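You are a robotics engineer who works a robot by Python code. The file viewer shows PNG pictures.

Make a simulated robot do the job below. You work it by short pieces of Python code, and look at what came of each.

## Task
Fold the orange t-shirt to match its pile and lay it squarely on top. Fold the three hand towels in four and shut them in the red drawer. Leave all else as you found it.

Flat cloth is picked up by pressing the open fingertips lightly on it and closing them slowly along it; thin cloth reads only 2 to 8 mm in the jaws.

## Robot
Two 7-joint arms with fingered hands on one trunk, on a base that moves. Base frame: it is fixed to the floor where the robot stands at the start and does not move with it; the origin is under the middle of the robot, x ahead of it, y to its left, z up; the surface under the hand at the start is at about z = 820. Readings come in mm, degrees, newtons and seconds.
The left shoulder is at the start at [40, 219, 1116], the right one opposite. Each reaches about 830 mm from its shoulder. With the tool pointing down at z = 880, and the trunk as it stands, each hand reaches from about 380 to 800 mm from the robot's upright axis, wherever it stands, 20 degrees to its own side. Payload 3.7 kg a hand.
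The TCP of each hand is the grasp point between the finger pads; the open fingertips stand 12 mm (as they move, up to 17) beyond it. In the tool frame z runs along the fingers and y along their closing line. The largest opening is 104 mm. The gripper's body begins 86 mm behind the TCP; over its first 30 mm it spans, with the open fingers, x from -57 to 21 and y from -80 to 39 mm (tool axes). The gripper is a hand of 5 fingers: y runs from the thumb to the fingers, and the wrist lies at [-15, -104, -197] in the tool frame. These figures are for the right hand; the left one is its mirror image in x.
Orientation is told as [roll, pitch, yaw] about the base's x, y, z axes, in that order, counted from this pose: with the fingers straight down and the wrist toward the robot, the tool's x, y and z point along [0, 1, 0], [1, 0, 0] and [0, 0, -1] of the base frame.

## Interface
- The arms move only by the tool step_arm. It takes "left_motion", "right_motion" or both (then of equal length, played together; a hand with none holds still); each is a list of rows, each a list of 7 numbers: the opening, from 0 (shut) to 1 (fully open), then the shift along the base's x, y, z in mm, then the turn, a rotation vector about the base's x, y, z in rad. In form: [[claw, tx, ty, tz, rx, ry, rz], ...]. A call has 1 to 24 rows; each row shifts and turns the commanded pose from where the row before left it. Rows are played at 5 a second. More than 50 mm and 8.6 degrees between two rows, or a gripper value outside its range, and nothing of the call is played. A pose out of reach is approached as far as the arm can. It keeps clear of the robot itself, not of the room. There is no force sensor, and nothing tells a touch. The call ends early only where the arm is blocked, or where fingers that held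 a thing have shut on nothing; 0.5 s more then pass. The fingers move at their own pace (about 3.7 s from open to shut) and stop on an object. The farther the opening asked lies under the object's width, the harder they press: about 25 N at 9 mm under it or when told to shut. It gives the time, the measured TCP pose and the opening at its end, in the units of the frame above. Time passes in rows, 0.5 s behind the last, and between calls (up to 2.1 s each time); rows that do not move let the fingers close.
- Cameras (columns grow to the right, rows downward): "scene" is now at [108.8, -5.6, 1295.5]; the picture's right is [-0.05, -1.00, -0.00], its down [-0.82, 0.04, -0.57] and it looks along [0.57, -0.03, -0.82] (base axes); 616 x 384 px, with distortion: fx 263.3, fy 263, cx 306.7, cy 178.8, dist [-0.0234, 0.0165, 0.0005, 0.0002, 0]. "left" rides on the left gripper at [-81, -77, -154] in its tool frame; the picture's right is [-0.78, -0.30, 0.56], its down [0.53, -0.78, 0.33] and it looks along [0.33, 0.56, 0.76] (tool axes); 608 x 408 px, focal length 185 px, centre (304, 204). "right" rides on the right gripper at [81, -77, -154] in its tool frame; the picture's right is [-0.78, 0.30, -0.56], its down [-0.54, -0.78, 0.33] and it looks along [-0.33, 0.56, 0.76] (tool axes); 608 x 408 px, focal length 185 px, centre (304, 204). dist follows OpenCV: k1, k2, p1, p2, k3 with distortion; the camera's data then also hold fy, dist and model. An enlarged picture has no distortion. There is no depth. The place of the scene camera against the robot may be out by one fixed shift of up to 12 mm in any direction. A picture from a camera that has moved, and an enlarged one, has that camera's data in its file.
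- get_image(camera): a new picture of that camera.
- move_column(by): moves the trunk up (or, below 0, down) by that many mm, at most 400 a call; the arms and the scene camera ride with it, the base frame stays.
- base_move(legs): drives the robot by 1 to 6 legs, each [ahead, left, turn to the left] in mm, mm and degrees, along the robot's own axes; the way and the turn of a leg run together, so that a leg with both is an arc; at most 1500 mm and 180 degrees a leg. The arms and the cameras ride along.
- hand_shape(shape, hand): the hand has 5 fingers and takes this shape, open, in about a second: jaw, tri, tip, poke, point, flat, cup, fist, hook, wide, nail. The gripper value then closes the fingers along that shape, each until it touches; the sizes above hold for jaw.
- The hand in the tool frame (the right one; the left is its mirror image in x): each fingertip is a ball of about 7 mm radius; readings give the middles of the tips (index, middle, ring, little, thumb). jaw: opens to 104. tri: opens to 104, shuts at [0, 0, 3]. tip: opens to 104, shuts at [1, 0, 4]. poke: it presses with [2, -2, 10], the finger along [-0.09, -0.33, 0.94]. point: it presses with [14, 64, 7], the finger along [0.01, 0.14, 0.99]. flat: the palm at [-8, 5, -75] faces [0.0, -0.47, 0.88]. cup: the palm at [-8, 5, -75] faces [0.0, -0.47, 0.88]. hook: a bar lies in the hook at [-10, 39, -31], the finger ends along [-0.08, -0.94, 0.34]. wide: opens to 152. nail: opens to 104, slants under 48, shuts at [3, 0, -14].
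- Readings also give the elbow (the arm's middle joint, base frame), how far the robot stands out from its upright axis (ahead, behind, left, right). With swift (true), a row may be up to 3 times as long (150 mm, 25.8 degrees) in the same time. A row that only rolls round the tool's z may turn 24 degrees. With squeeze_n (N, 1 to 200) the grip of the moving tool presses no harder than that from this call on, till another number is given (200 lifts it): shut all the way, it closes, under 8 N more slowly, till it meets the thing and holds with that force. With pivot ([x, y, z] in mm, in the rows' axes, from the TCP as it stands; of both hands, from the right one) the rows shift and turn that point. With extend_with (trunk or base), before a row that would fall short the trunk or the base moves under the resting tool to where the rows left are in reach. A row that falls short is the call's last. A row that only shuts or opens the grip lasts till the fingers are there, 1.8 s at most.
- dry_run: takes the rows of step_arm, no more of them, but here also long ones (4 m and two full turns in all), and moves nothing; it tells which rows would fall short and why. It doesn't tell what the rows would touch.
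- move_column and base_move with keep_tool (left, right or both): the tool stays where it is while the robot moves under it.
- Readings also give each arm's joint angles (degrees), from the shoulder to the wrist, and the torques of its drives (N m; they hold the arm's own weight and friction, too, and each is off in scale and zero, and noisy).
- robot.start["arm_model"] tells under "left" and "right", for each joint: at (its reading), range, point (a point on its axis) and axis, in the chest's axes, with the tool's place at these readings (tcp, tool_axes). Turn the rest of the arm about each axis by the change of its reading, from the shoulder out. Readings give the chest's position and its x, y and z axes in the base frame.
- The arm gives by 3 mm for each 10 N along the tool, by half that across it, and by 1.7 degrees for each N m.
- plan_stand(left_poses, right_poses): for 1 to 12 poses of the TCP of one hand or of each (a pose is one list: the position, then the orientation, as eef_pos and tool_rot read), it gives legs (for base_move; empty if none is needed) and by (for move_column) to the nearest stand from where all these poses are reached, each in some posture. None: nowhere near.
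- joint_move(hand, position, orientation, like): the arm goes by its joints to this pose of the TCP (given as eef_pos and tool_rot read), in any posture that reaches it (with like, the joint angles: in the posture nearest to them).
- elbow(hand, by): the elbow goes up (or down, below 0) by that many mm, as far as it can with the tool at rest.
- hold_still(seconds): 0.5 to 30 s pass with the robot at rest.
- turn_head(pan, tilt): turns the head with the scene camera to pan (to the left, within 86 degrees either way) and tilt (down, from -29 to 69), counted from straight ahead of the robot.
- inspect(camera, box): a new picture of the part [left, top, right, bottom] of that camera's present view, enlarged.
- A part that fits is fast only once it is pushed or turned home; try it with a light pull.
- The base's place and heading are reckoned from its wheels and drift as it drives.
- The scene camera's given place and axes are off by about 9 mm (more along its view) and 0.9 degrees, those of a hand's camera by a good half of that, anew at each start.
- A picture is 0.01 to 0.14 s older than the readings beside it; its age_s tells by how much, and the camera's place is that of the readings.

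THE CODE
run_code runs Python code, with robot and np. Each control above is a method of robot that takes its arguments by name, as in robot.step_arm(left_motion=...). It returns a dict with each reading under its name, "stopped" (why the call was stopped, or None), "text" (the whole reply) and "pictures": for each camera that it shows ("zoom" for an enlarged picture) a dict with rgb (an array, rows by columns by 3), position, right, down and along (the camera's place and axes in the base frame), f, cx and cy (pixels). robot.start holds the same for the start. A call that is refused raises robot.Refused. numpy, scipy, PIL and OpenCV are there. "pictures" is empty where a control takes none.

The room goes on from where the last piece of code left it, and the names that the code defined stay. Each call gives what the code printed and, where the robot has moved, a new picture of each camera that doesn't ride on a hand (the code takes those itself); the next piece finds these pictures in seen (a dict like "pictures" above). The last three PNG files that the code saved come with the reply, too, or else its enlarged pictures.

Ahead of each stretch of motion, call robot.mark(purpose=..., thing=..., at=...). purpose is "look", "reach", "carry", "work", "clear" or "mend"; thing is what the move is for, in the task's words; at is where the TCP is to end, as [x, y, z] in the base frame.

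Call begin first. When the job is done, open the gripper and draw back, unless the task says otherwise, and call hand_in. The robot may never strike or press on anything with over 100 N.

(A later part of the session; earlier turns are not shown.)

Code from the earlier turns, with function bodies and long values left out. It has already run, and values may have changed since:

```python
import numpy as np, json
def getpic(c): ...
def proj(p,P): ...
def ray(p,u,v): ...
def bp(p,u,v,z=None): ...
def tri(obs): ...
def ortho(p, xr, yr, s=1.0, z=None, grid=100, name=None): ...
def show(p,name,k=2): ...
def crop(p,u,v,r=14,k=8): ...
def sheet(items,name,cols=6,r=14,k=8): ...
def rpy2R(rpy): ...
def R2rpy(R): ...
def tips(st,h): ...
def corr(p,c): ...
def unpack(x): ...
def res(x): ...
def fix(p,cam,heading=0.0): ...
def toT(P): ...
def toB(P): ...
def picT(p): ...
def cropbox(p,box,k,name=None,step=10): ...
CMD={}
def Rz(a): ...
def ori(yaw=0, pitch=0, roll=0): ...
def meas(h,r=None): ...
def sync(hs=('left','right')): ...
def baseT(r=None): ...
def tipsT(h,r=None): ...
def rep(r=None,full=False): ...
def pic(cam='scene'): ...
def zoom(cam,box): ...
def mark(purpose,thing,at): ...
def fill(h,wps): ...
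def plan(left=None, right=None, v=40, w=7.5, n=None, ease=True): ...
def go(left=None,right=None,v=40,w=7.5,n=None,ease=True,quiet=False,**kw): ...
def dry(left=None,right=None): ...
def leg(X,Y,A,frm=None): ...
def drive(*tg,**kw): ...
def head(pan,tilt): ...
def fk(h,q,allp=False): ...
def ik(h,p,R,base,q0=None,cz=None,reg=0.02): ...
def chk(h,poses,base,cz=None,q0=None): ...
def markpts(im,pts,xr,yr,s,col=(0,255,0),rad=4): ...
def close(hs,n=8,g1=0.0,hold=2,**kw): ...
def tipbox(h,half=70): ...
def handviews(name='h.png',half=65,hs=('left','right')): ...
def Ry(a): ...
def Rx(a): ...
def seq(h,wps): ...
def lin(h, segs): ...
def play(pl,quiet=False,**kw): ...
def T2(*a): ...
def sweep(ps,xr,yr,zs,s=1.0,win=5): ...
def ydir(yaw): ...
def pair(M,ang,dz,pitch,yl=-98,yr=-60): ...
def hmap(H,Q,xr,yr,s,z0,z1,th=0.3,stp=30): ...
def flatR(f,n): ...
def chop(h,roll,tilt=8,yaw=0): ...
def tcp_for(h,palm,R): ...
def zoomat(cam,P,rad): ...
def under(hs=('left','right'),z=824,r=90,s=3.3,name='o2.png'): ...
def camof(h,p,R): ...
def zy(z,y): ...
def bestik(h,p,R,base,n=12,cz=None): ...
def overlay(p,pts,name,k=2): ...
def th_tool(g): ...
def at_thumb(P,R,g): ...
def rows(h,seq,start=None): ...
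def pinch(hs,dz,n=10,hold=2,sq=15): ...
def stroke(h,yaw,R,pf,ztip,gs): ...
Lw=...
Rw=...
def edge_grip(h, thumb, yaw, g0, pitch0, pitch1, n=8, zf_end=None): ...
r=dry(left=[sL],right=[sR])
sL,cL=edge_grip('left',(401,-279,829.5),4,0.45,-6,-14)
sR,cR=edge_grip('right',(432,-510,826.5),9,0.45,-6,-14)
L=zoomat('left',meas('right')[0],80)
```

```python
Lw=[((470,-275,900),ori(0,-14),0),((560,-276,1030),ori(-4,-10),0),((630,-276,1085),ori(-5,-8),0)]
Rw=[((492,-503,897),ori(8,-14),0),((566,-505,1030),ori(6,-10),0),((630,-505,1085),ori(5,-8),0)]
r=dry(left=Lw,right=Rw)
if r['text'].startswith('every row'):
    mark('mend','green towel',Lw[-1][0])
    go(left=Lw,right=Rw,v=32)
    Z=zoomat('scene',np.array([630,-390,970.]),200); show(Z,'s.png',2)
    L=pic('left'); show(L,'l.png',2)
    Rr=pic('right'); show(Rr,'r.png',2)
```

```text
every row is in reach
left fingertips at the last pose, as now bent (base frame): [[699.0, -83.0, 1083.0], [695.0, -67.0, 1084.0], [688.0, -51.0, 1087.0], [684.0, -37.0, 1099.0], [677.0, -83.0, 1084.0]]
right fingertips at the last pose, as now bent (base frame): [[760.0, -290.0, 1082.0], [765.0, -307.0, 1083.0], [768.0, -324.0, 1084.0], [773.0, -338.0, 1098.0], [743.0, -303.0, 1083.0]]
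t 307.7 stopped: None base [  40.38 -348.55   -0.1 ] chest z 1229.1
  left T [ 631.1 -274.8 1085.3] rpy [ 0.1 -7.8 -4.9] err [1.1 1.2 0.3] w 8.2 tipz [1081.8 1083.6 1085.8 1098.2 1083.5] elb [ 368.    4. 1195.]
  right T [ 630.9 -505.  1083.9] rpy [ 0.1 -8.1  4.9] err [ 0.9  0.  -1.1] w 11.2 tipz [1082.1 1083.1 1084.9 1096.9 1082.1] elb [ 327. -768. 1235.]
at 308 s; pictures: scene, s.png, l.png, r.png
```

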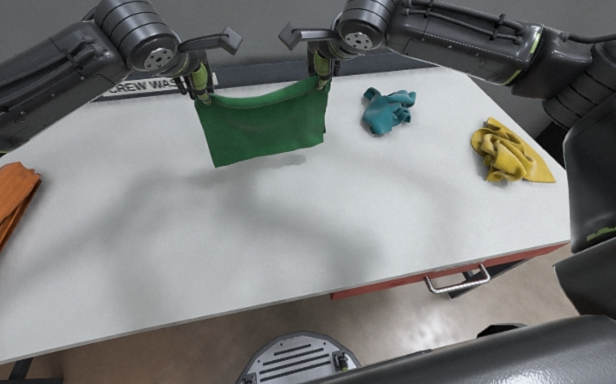

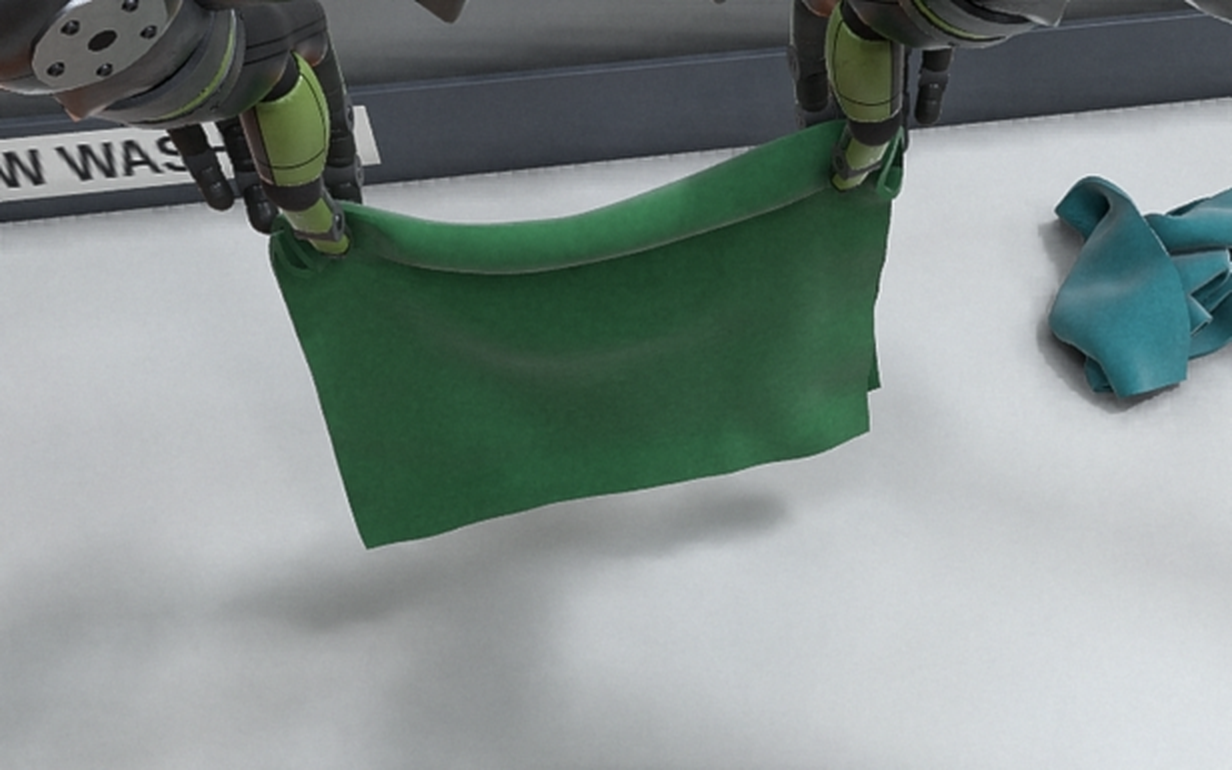

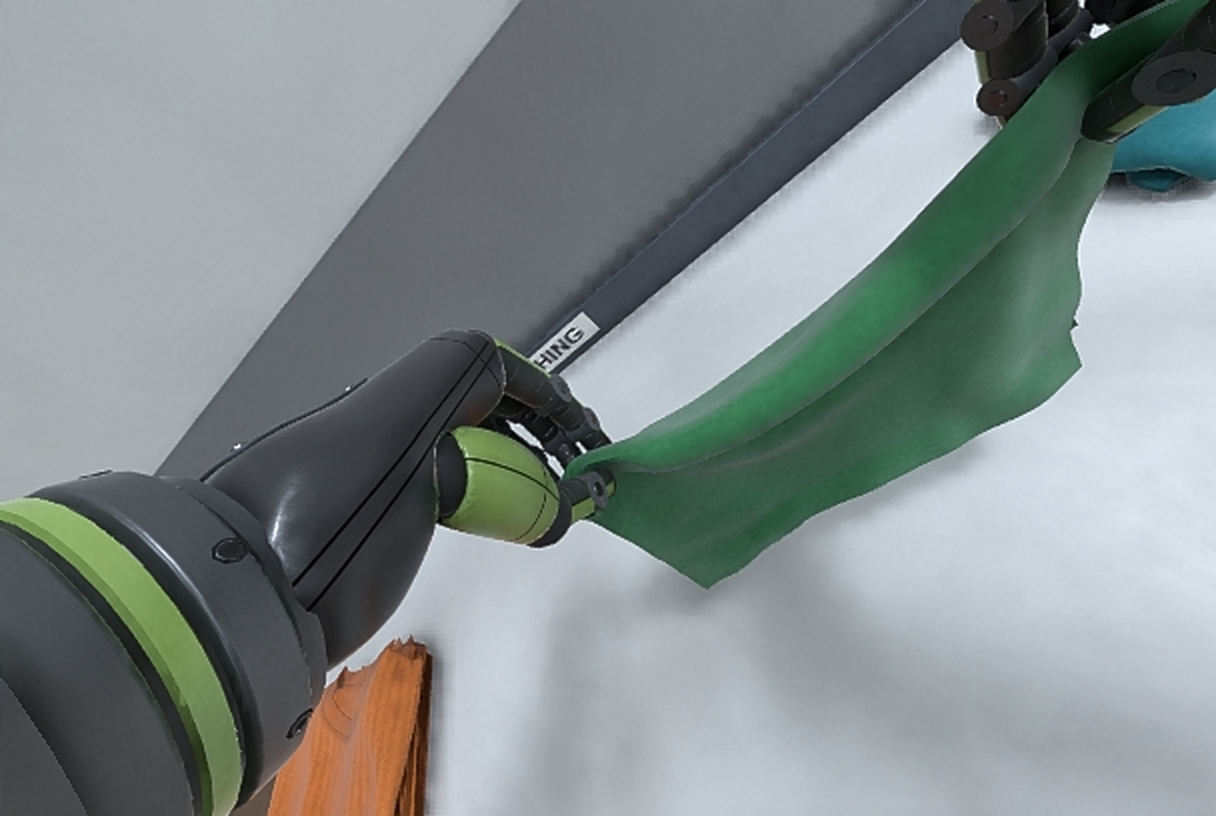

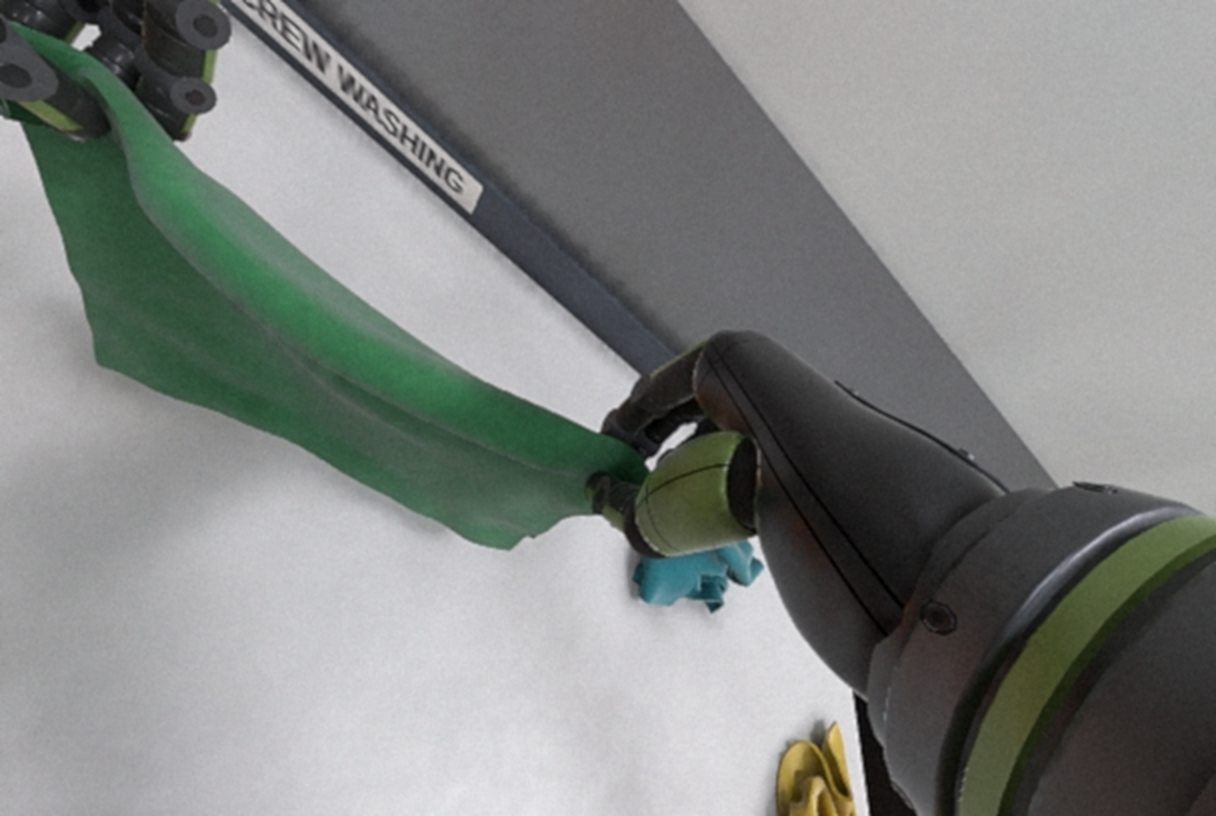

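```python
Z=zoomat('scene',np.array([630,-390,950.]),170); show(Z,'s.png',2)
L=zoomat('left',np.array([630,-420,940.]),150); show(L,'l.png',2)
Rr=zoomat('right',np.array([630,-400,930.]),170); show(Rr,'r.png',2)
```

```text
at 311 s; pictures: s.png, l.png, r.png
```

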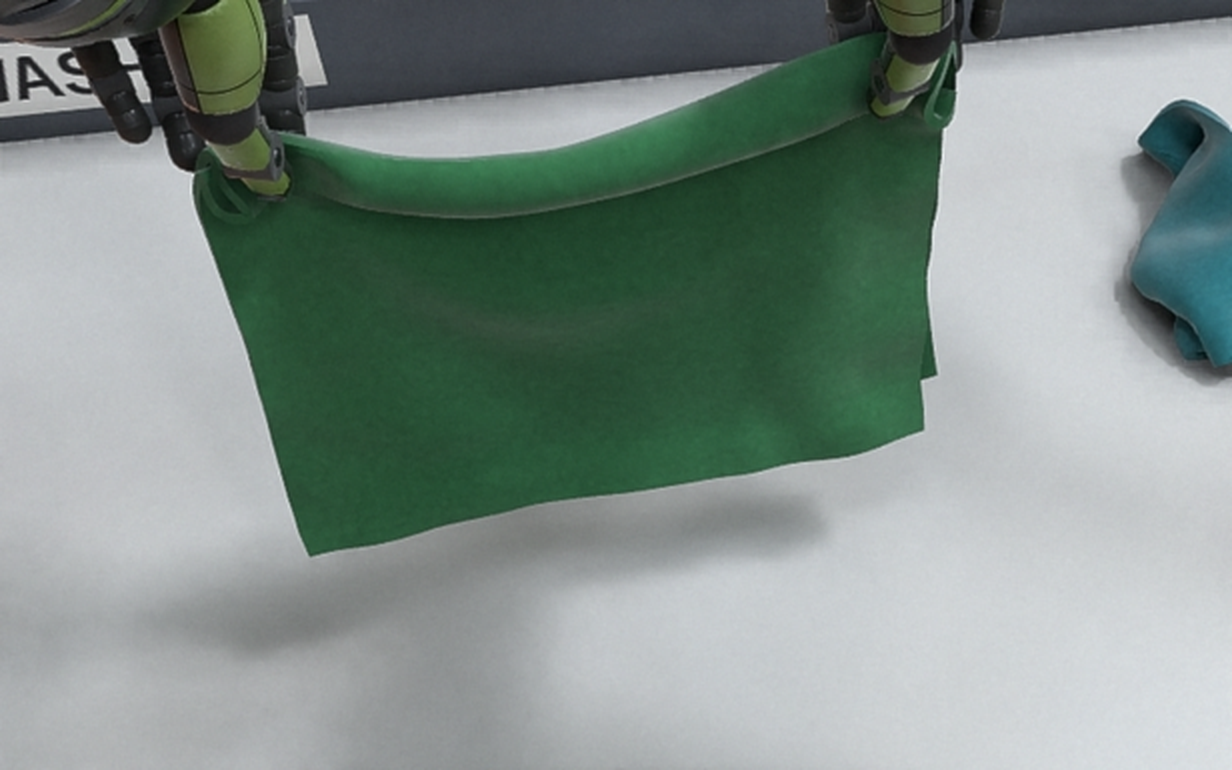

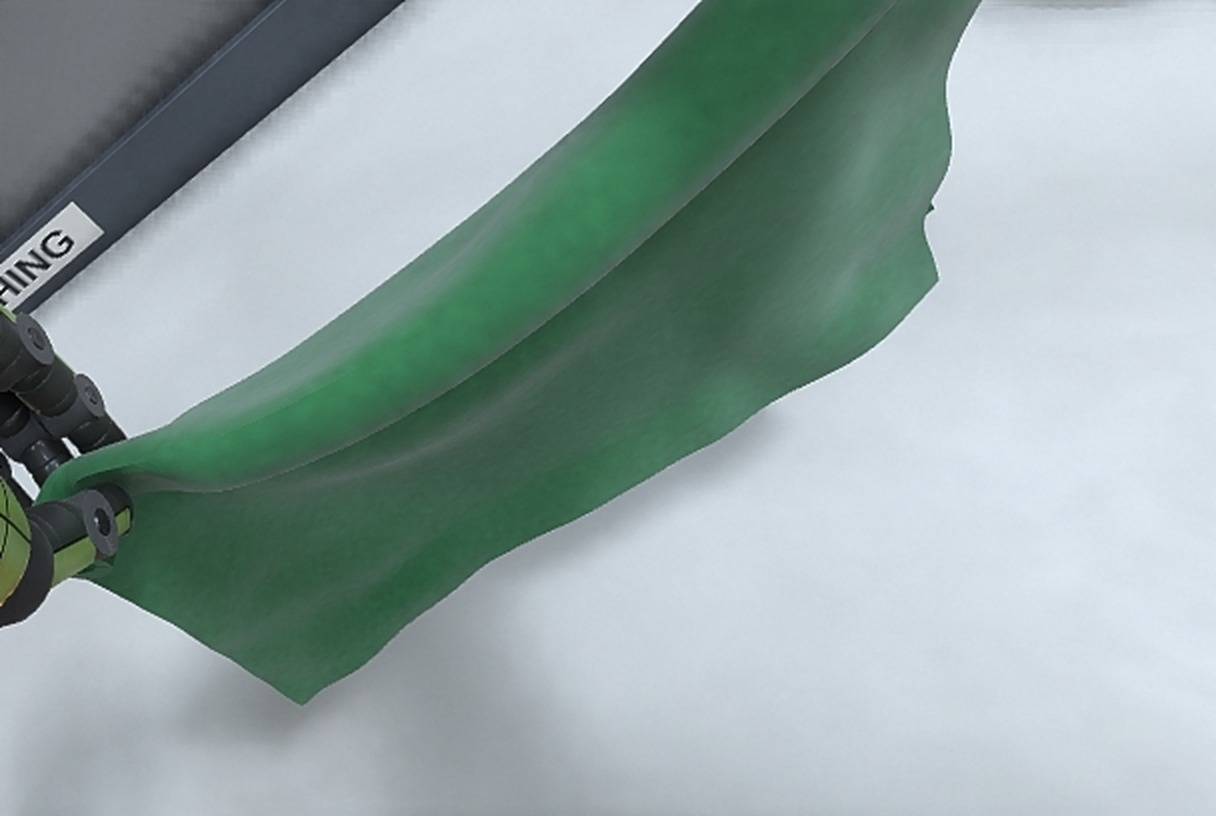

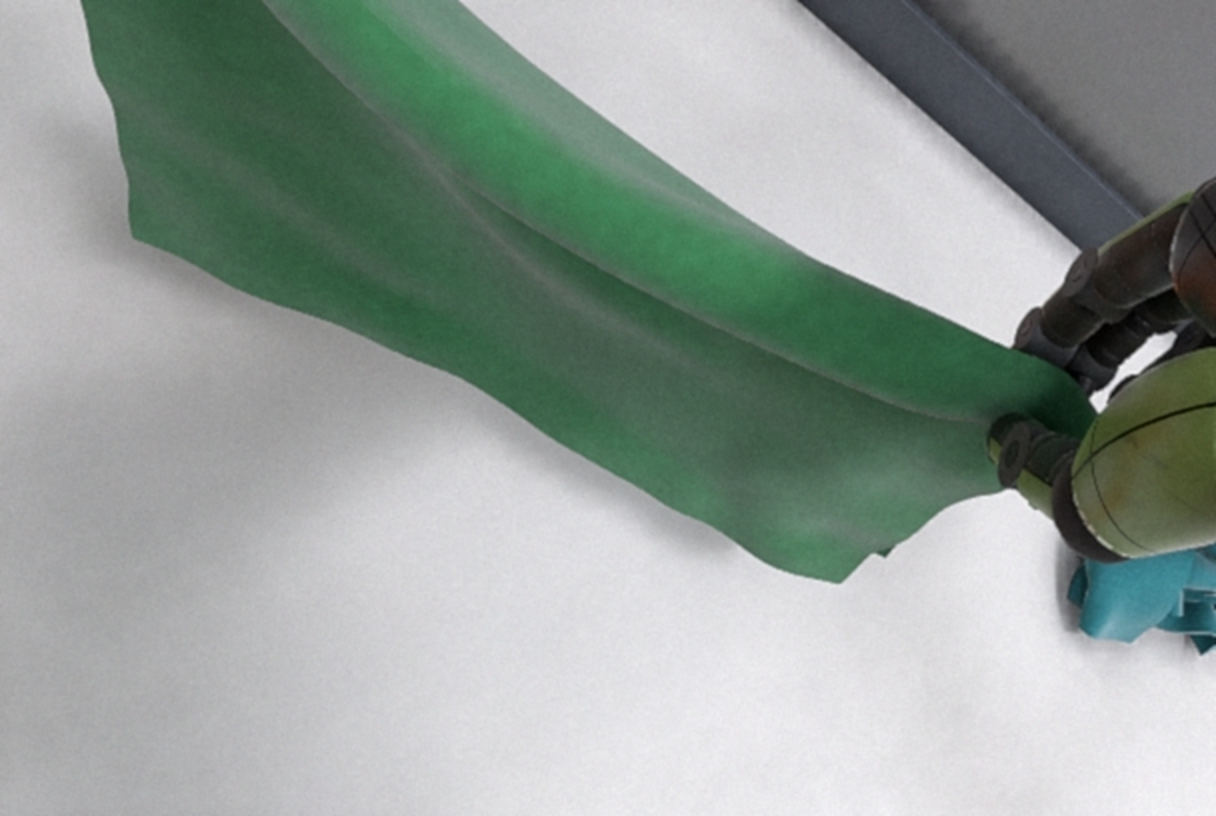

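```python
print('near L',T2((Z,310,556),(L,302,705),(Rr,133,238)))
print('near R',T2((Z,923,430),(L,938,280),(Rr,840,583)))
print('far R',T2((Z,936,375),(L,934,208),(Rr,886,558)))
```

```text
near L (array([ 608., -240.,  896.]), array([1. , 0.2, 0.8]))
near R (array([ 629., -533.,  895.]), array([0.4, 1.5, 1.6]))
far R (array([ 644., -542.,  916.]), array([0.3, 1.7, 1.9]))
at 311 s; pictures: none, as the robot has not moved
```

```python
Lw=[((650,-276,1030),ori(-5,-8),0),((600,-276,988),ori(-6,-6),0),((515,-276,915),ori(-8,0),0),((435,-276,846),ori(-10,4),0)]
Rw=[((650,-507,1030),ori(5,-8),0),((600,-507,988),ori(6,-6),0),((515,-507,915),ori(8,0),0),((435,-507,843),ori(10,4),0)]
r=dry(left=Lw,right=Rw)
if r['text'].startswith('every row'):
    mark('mend','green towel',Lw[-1][0])
    go(left=Lw,right=Rw,v=24,quiet=True)
    play({h:lin(h,[(CMD[h][0]-(Rz(y)@np.array([18.,0,0])),None,0.45,5)]) for h,y in (('left',-10),('right',10))})
    Z=zoomat('scene',np.array([510,-390,835.]),200); show(Z,'s.png',2)
    handviews(half=110)
    L=zoomat('left',meas('right')[0]+[30,30,0],100); show(L,'l.png',2)
```

```text
every row is in reach
left fingertips at the last pose, as now bent (base frame): [[509.0, -142.0, 840.0], [505.0, -125.0, 841.0], [499.0, -109.0, 846.0], [500.0, -93.0, 858.0], [489.0, -140.0, 845.0]]
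right fingertips at the last pose, as now bent (base frame): [[572.0, -349.0, 837.0], [578.0, -364.0, 838.0], [582.0, -382.0, 842.0], [591.0, -394.0, 854.0], [557.0, -361.0, 842.0]]
t 316.5 stopped: None base [  40.38 -348.55   -0.1 ] chest z 1228.4
  left T [ 417.7 -270.6  845.9] rpy [ 0.3  4.1 -9.9] err [ 0.4  2.3 -0.1] w 45.8 tipz [840.2 841.9 844.2 855.3 845.1] elb [ 291.   49. 1070.]
  right T [ 417.3 -510.1  842.3] rpy [-0.2  3.7  9.7] err [ 0.   0.  -0.7] w 44.6 tipz [836.7 836.3 840.3 853.1 841.8] elb [ 257. -812. 1130.]
at 316 s; pictures: scene, s.png, h.png, l.png
```

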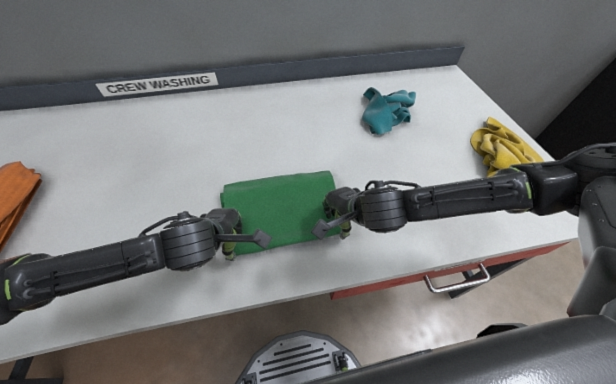

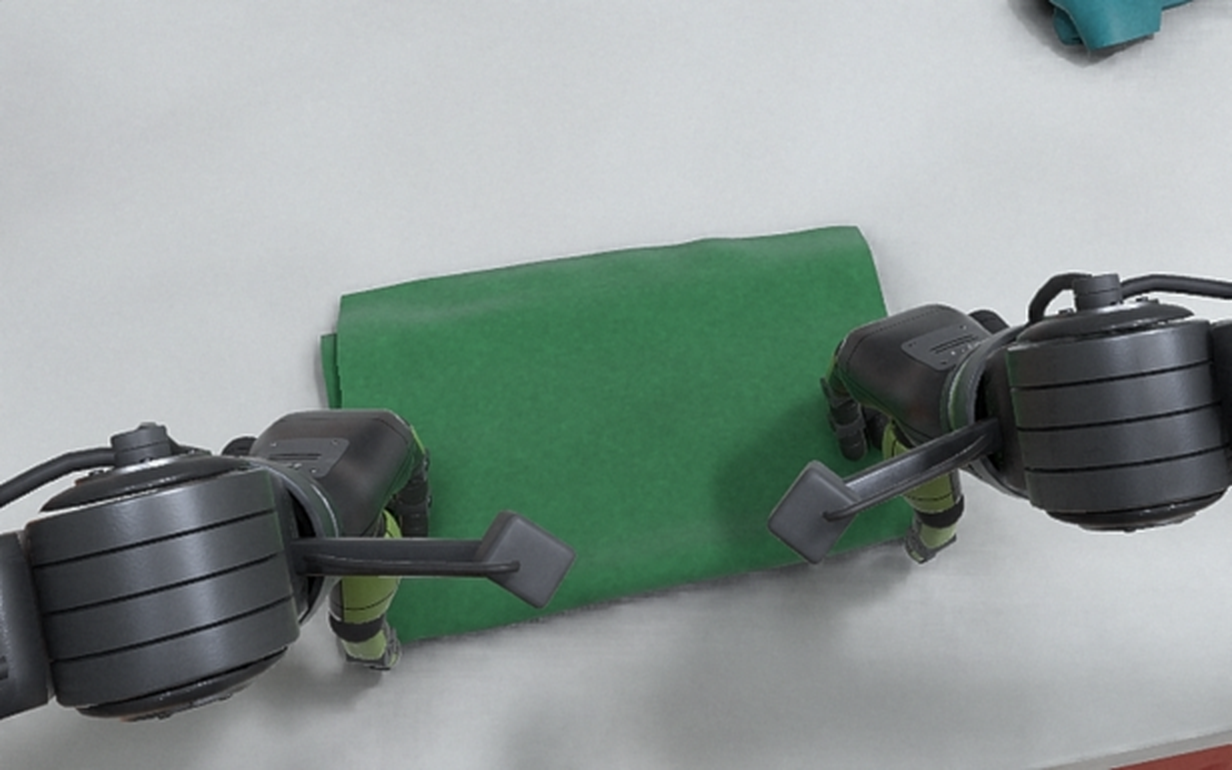

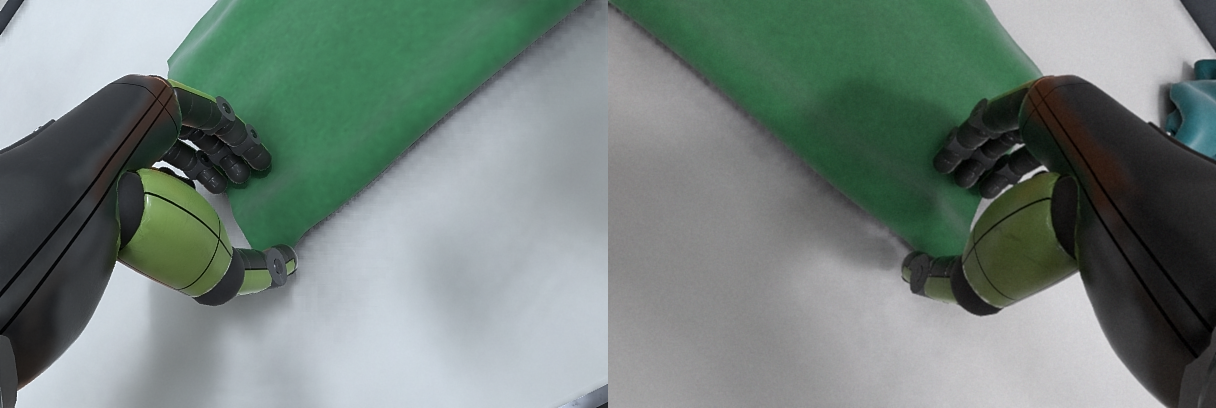

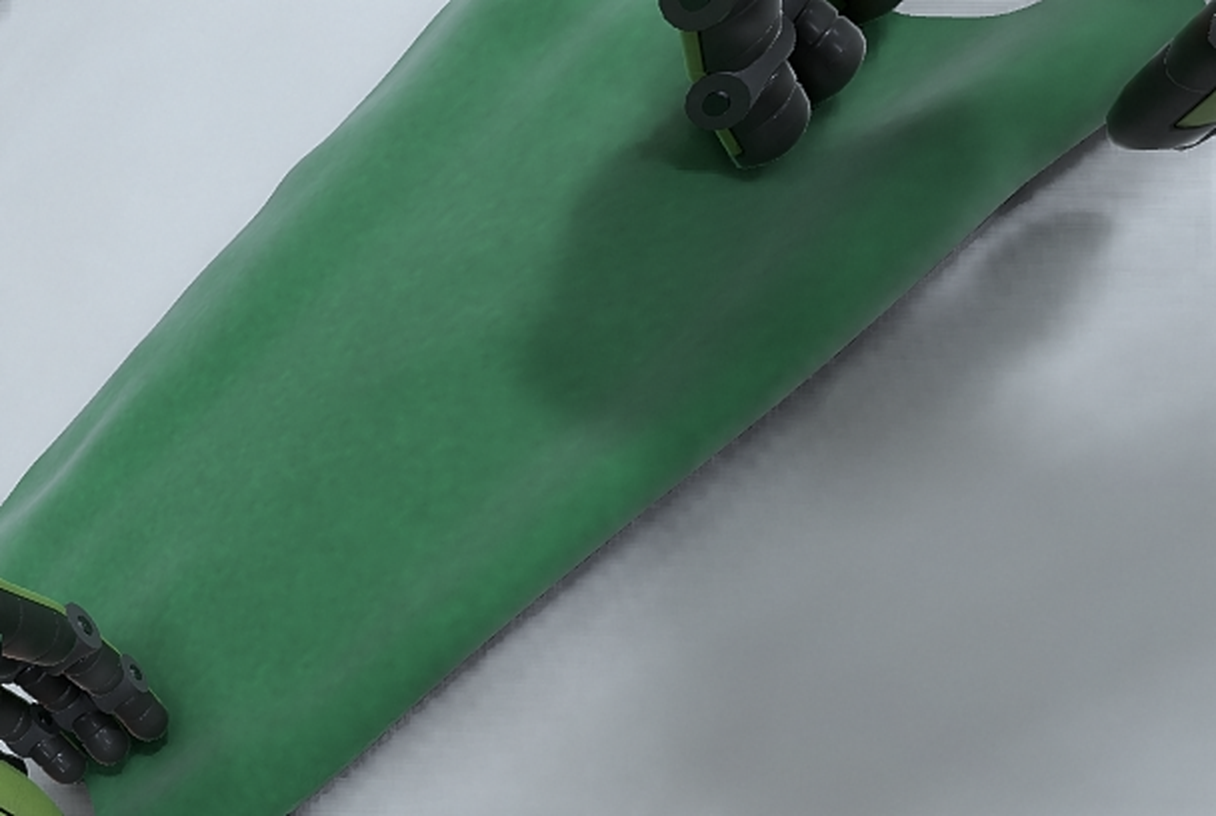

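```python
mark('clear','green towel',(560,-270,900))
go(left=[((420,-268,875),ori(-14,2),None),((580,-270,900),ori(-85,-5),0.55)],right=[((420,-512,872),ori(14,2),None),((580,-520,900),ori(85,-5),0.55)],v=35,w=8)
Z=zoomat('scene',np.array([510,-390,835.]),190); show(Z,'s.png',2)
L=zoomat('left',np.array([540,-250,830.]),120); show(L,'l.png',2)
Rr=zoomat('right',np.array([540,-535,830.]),120); show(Rr,'r.png',2)
```

```text
t 319.2 stopped: None base [  40.29 -348.52   -0.1 ] chest z 1227.3
  left T [ 580.  -269.   900.1] rpy [  0.2  -5.1 -84.9] err [-0.   1.   0.1] w 56.2 tipz [898.6 900.2 903.2 915.5 894.1] elb [ 346.   23. 1141.]
  right T [ 579.7 -519.7  899.6] rpy [-0.  -5.2 84.9] err [-0.3  0.3 -0.4] w 56.2 tipz [899.3 898.8 902.2 915.3 893.4] elb [ 326. -761. 1173.]
at 319 s; pictures: scene, s.png, l.png, r.png
```

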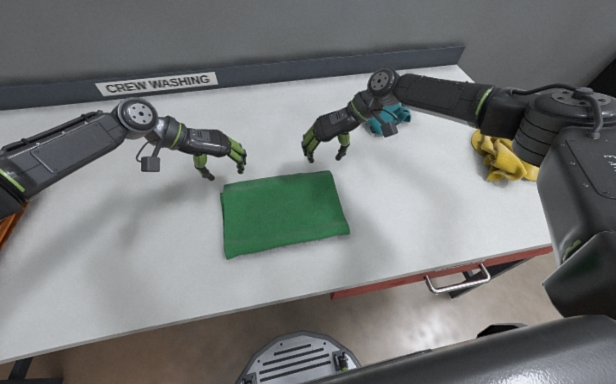

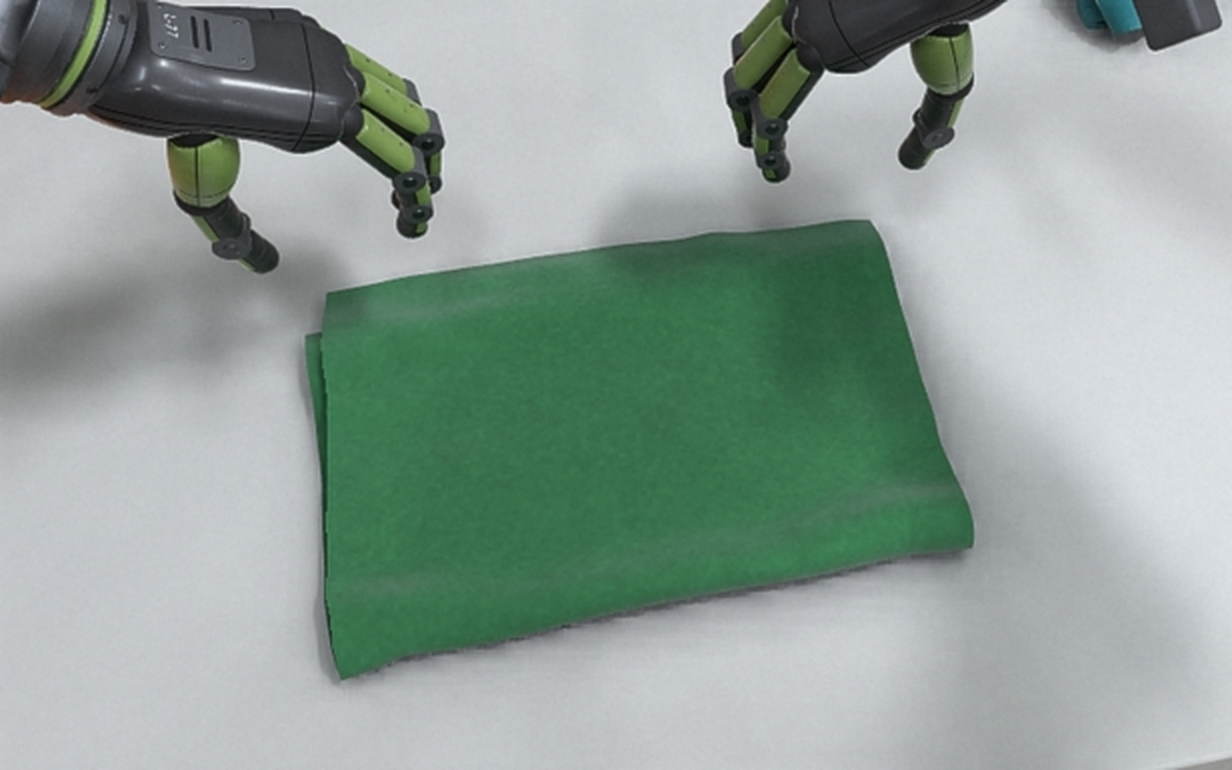

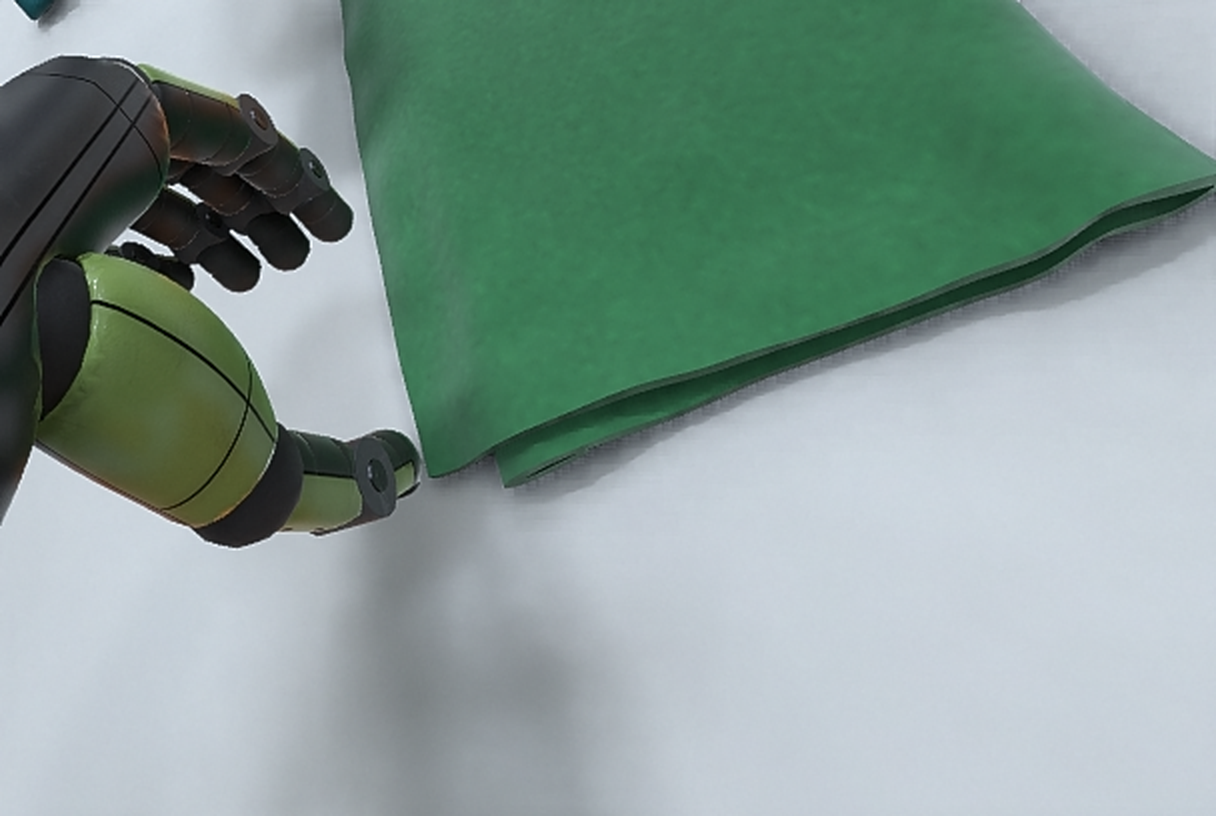

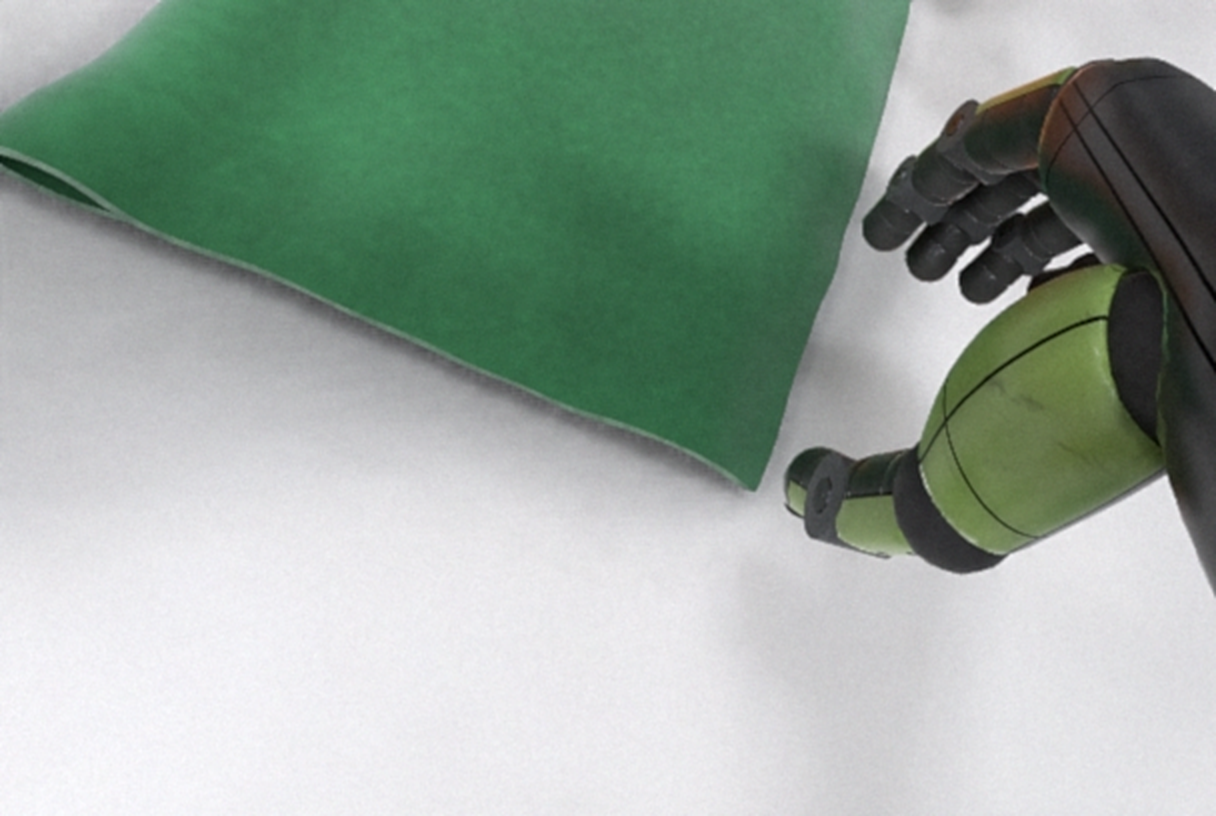

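```python
for nm,u,v in (('nl',342,680),('nr',973,547),('fl',328,293),('fr',868,220),('lowfl',306,335)): print(nm,bp(Z,u/2,v/2,827).round(0))
print(T2((Z,328,293),(L,428,476)),T2((Z,306,335),(L,505,487)),T2((Z,868,220),(Rr,756,489)))
L2=zoomat('left',np.array([565,-243,828.]),45); show(L2,'l.png',2)
R2=zoomat('right',np.array([575,-540,828.]),55); show(R2,'r.png',2)
o=ortho(Z,(350,670),(-600,-180),s=2.5,z=830,grid=50,name='o.png')
```

```text
nl [ 391. -249.  827.]
nr [ 394. -538.  827.]
fl [ 605. -248.  827.]
fr [ 595. -542.  827.]
lowfl [ 580. -236.  827.]
(array([ 602., -250.,  833.]), array([1.1, 1.1])) (array([ 577., -238.,  833.]), array([1.2, 1.2])) (array([ 592., -541.,  831.]), array([0.2, 0.2]))
at 319 s; pictures: l.png, r.png, o.png
```

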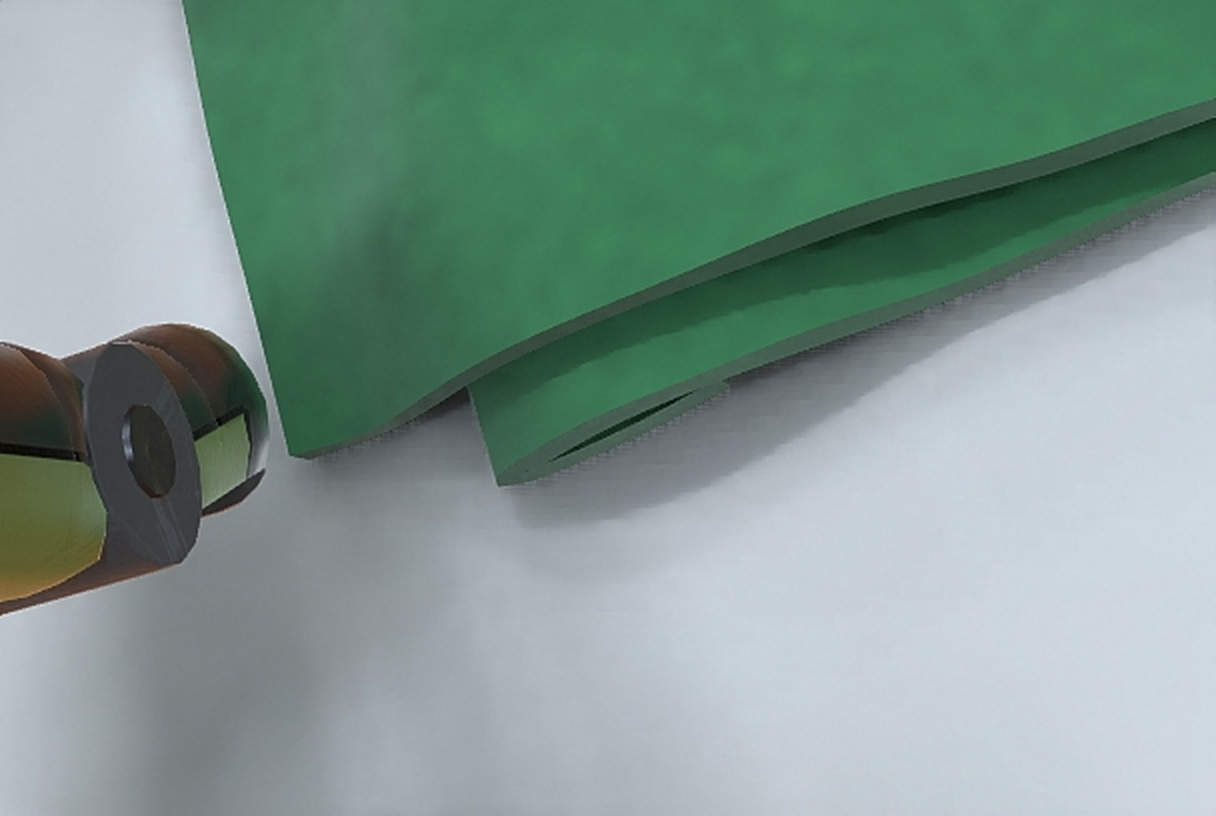

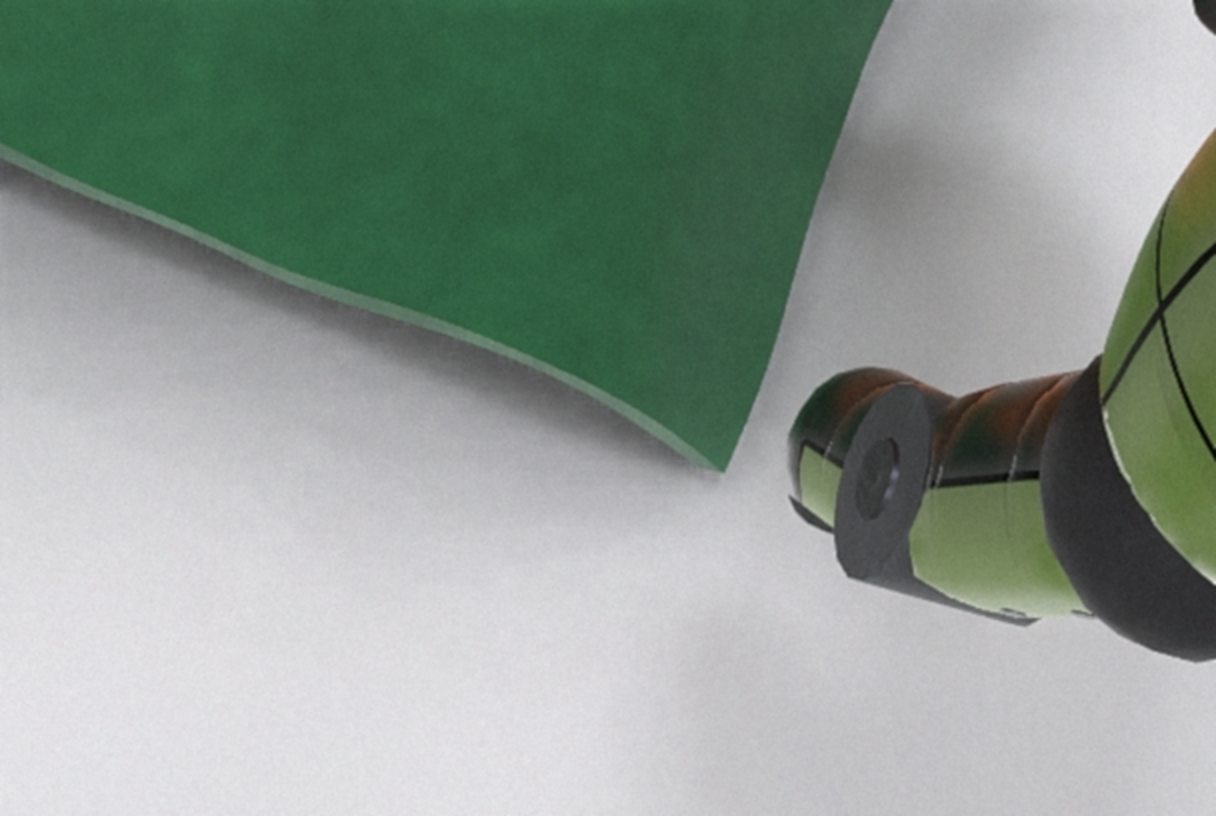

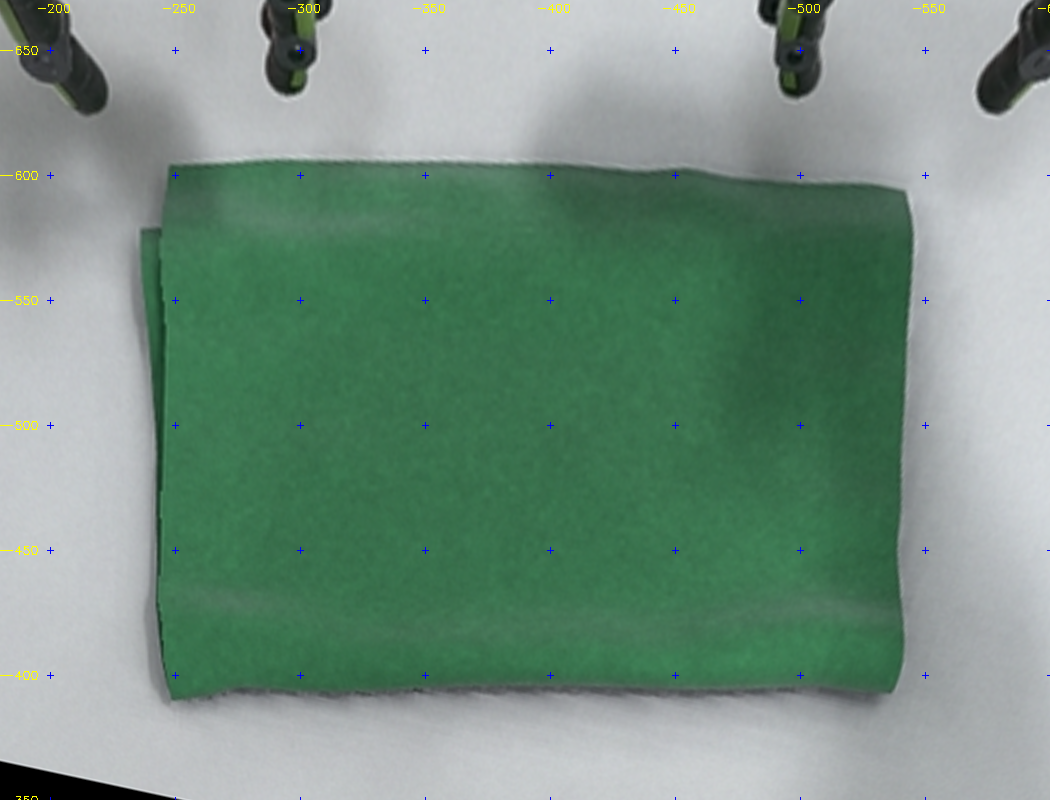

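```python
sL,cL=edge_grip('left',(383,-276,829.5),-6,0.42,-6,-12)
sR,cR=edge_grip('right',(386,-513,826.5),6,0.42,-6,-12)
Lw=[(sL[0]+[30,5,45],ori(-20,-5),0.42),(sL[0]+[0,0,14],sL[1],None),sL]; Rw=[(sR[0]+[30,-5,45],ori(20,-5),0.42),(sR[0]+[0,0,14],sR[1],None),sR]
r=dry(left=Lw,right=Rw)
if r['text'].startswith('every row'):
    mark('mend','green towel',sL[0])
    go(left=Lw,right=Rw,v=30,w=8)
    print(tipsT('left').round(0),tipsT('right').round(0))
    handviews(half=70)
```

```text
every row is in reach
left fingertips at the last pose, as now bent (base frame): [[511.0, -146.0, 836.0], [508.0, -129.0, 837.0], [505.0, -112.0, 840.0], [503.0, -98.0, 852.0], [440.0, -153.0, 829.0]]
right fingertips at the last pose, as now bent (base frame): [[575.0, -349.0, 832.0], [581.0, -365.0, 832.0], [588.0, -380.0, 836.0], [595.0, -394.0, 848.0], [512.0, -382.0, 825.0]]
t 322.1 stopped: None base [  40.38 -348.55   -0.1 ] chest z 1229.3
  left T [ 411.8 -277.6  837.4] rpy [ 0.3 -6.2 -6. ] err [-0.3  1.5  1.3] w 43.9 tipz [836.1 837.  841.5 852.7 831.3] elb [ 279.   42. 1049.]
  right T [ 415.2 -510.4  834.9] rpy [-0.3 -6.3  5.8] err [ 0.1 -0.5  1.8] w 44.6 tipz [833.5 833.8 838.1 850.1 828.4] elb [ 241. -812. 1107.]
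[[ 440. -287.  836.]
 [ 441. -270.  837.]
 [ 445. -253.  842.]
 [ 445. -239.  853.]
 [ 382. -274.  831.]] [[ 444. -502.  834.]
 [ 445. -519.  834.]
 [ 447. -535.  838.]
 [ 450. -550.  850.]
 [ 385. -513.  828.]]
at 322 s; pictures: scene, h.png
```

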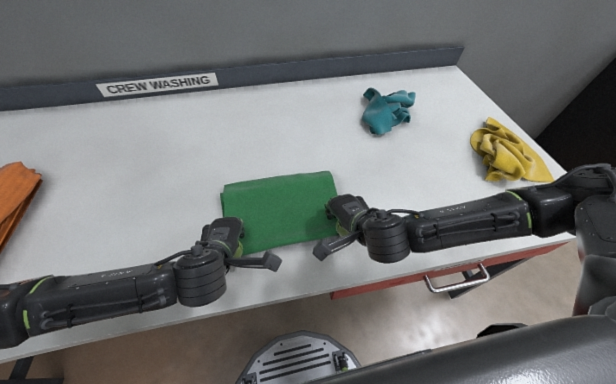

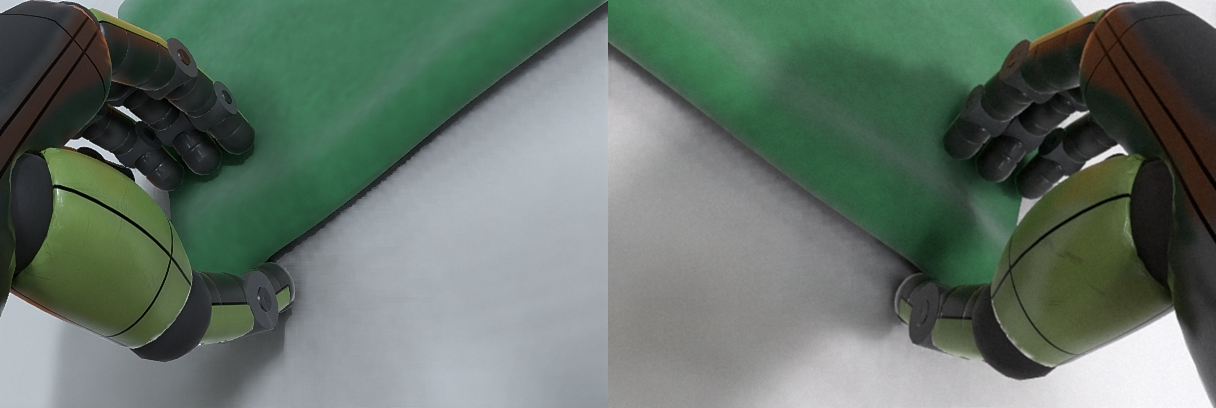

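```python
play({'left':cL+[cL[-1]]*2,'right':cR+[cR[-1]]*2},squeeze_n=15)
Lw=[((440,-279,900),ori(-8,-8),0),((450,-279,1055),ori(-12,2),0)]
Rw=[((442,-509,897),ori(8,-8),0),((450,-510,1055),ori(12,2),0)]
r=dry(left=Lw,right=Rw)
if r['text'].startswith('every row'):
    mark('mend','green towel',Lw[-1][0])
    go(left=Lw,right=Rw,v=32)
```

```text
t 324.6 stopped: None base [  40.38 -348.55   -0.1 ] chest z 1229.1
  left T [ 429.7 -279.2  841.3] rpy [  0.2 -11.9  -6. ] err [ 0.3  1.7 -0.2] w 10.6 tipz [840.  840.2 841.8 854.7 840.9] elb [ 276.   42. 1046.]
  right T [ 432.2 -509.4  837.3] rpy [ -0.3 -11.9   5.9] err [-0.2 -1.2 -1.2] w 11.8 tipz [835.9 836.5 838.9 850.8 835.7] elb [ 238. -811. 1101.]
every row is in reach
left fingertips at the last pose, as now bent (base frame): [[525.0, -140.0, 1050.0], [522.0, -124.0, 1050.0], [517.0, -107.0, 1053.0], [517.0, -92.0, 1066.0], [507.0, -139.0, 1055.0]]
right fingertips at the last pose, as now bent (base frame): [[587.0, -347.0, 1049.0], [594.0, -363.0, 1051.0], [599.0, -380.0, 1054.0], [607.0, -392.0, 1066.0], [573.0, -361.0, 1054.0]]
t 326.7 stopped: None base [  40.29 -348.52   -0.1 ] chest z 1228.1
  left T [ 450.7 -278.  1054.6] rpy [  0.3   2.3 -12. ] err [ 0.7  1.  -0.4] w 7.0 tipz [1050.4 1049.7 1055.2 1067.6 1053.6] elb [ 346.   36. 1170.]
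  right T [ 450.3 -510.4 1054.1] rpy [ 0.   1.7 11.8] err [ 0.3 -0.4 -0.9] w 5.5 tipz [1048.4 1049.6 1054.1 1066.7 1052. ] elb [ 268. -824. 1226.]
at 327 s; pictures: scene
```

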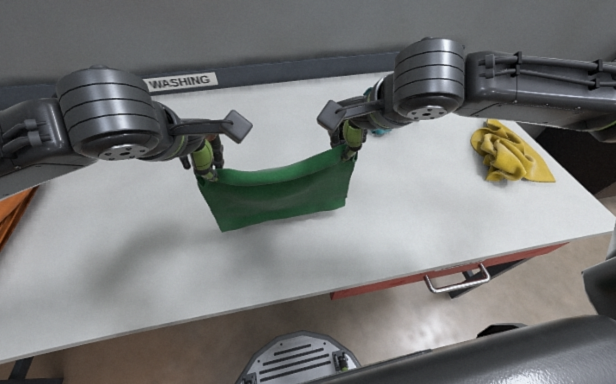

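```python
Z=zoomat('scene',np.array([450,-390,920.]),180); show(Z,'s.png',2)
L=zoomat('left',np.array([450,-410,910.]),170); show(L,'l.png',2)
Rr=zoomat('right',np.array([450,-390,900.]),180); show(Rr,'r.png',2)
```

```text
at 328 s; pictures: s.png, l.png, r.png
```

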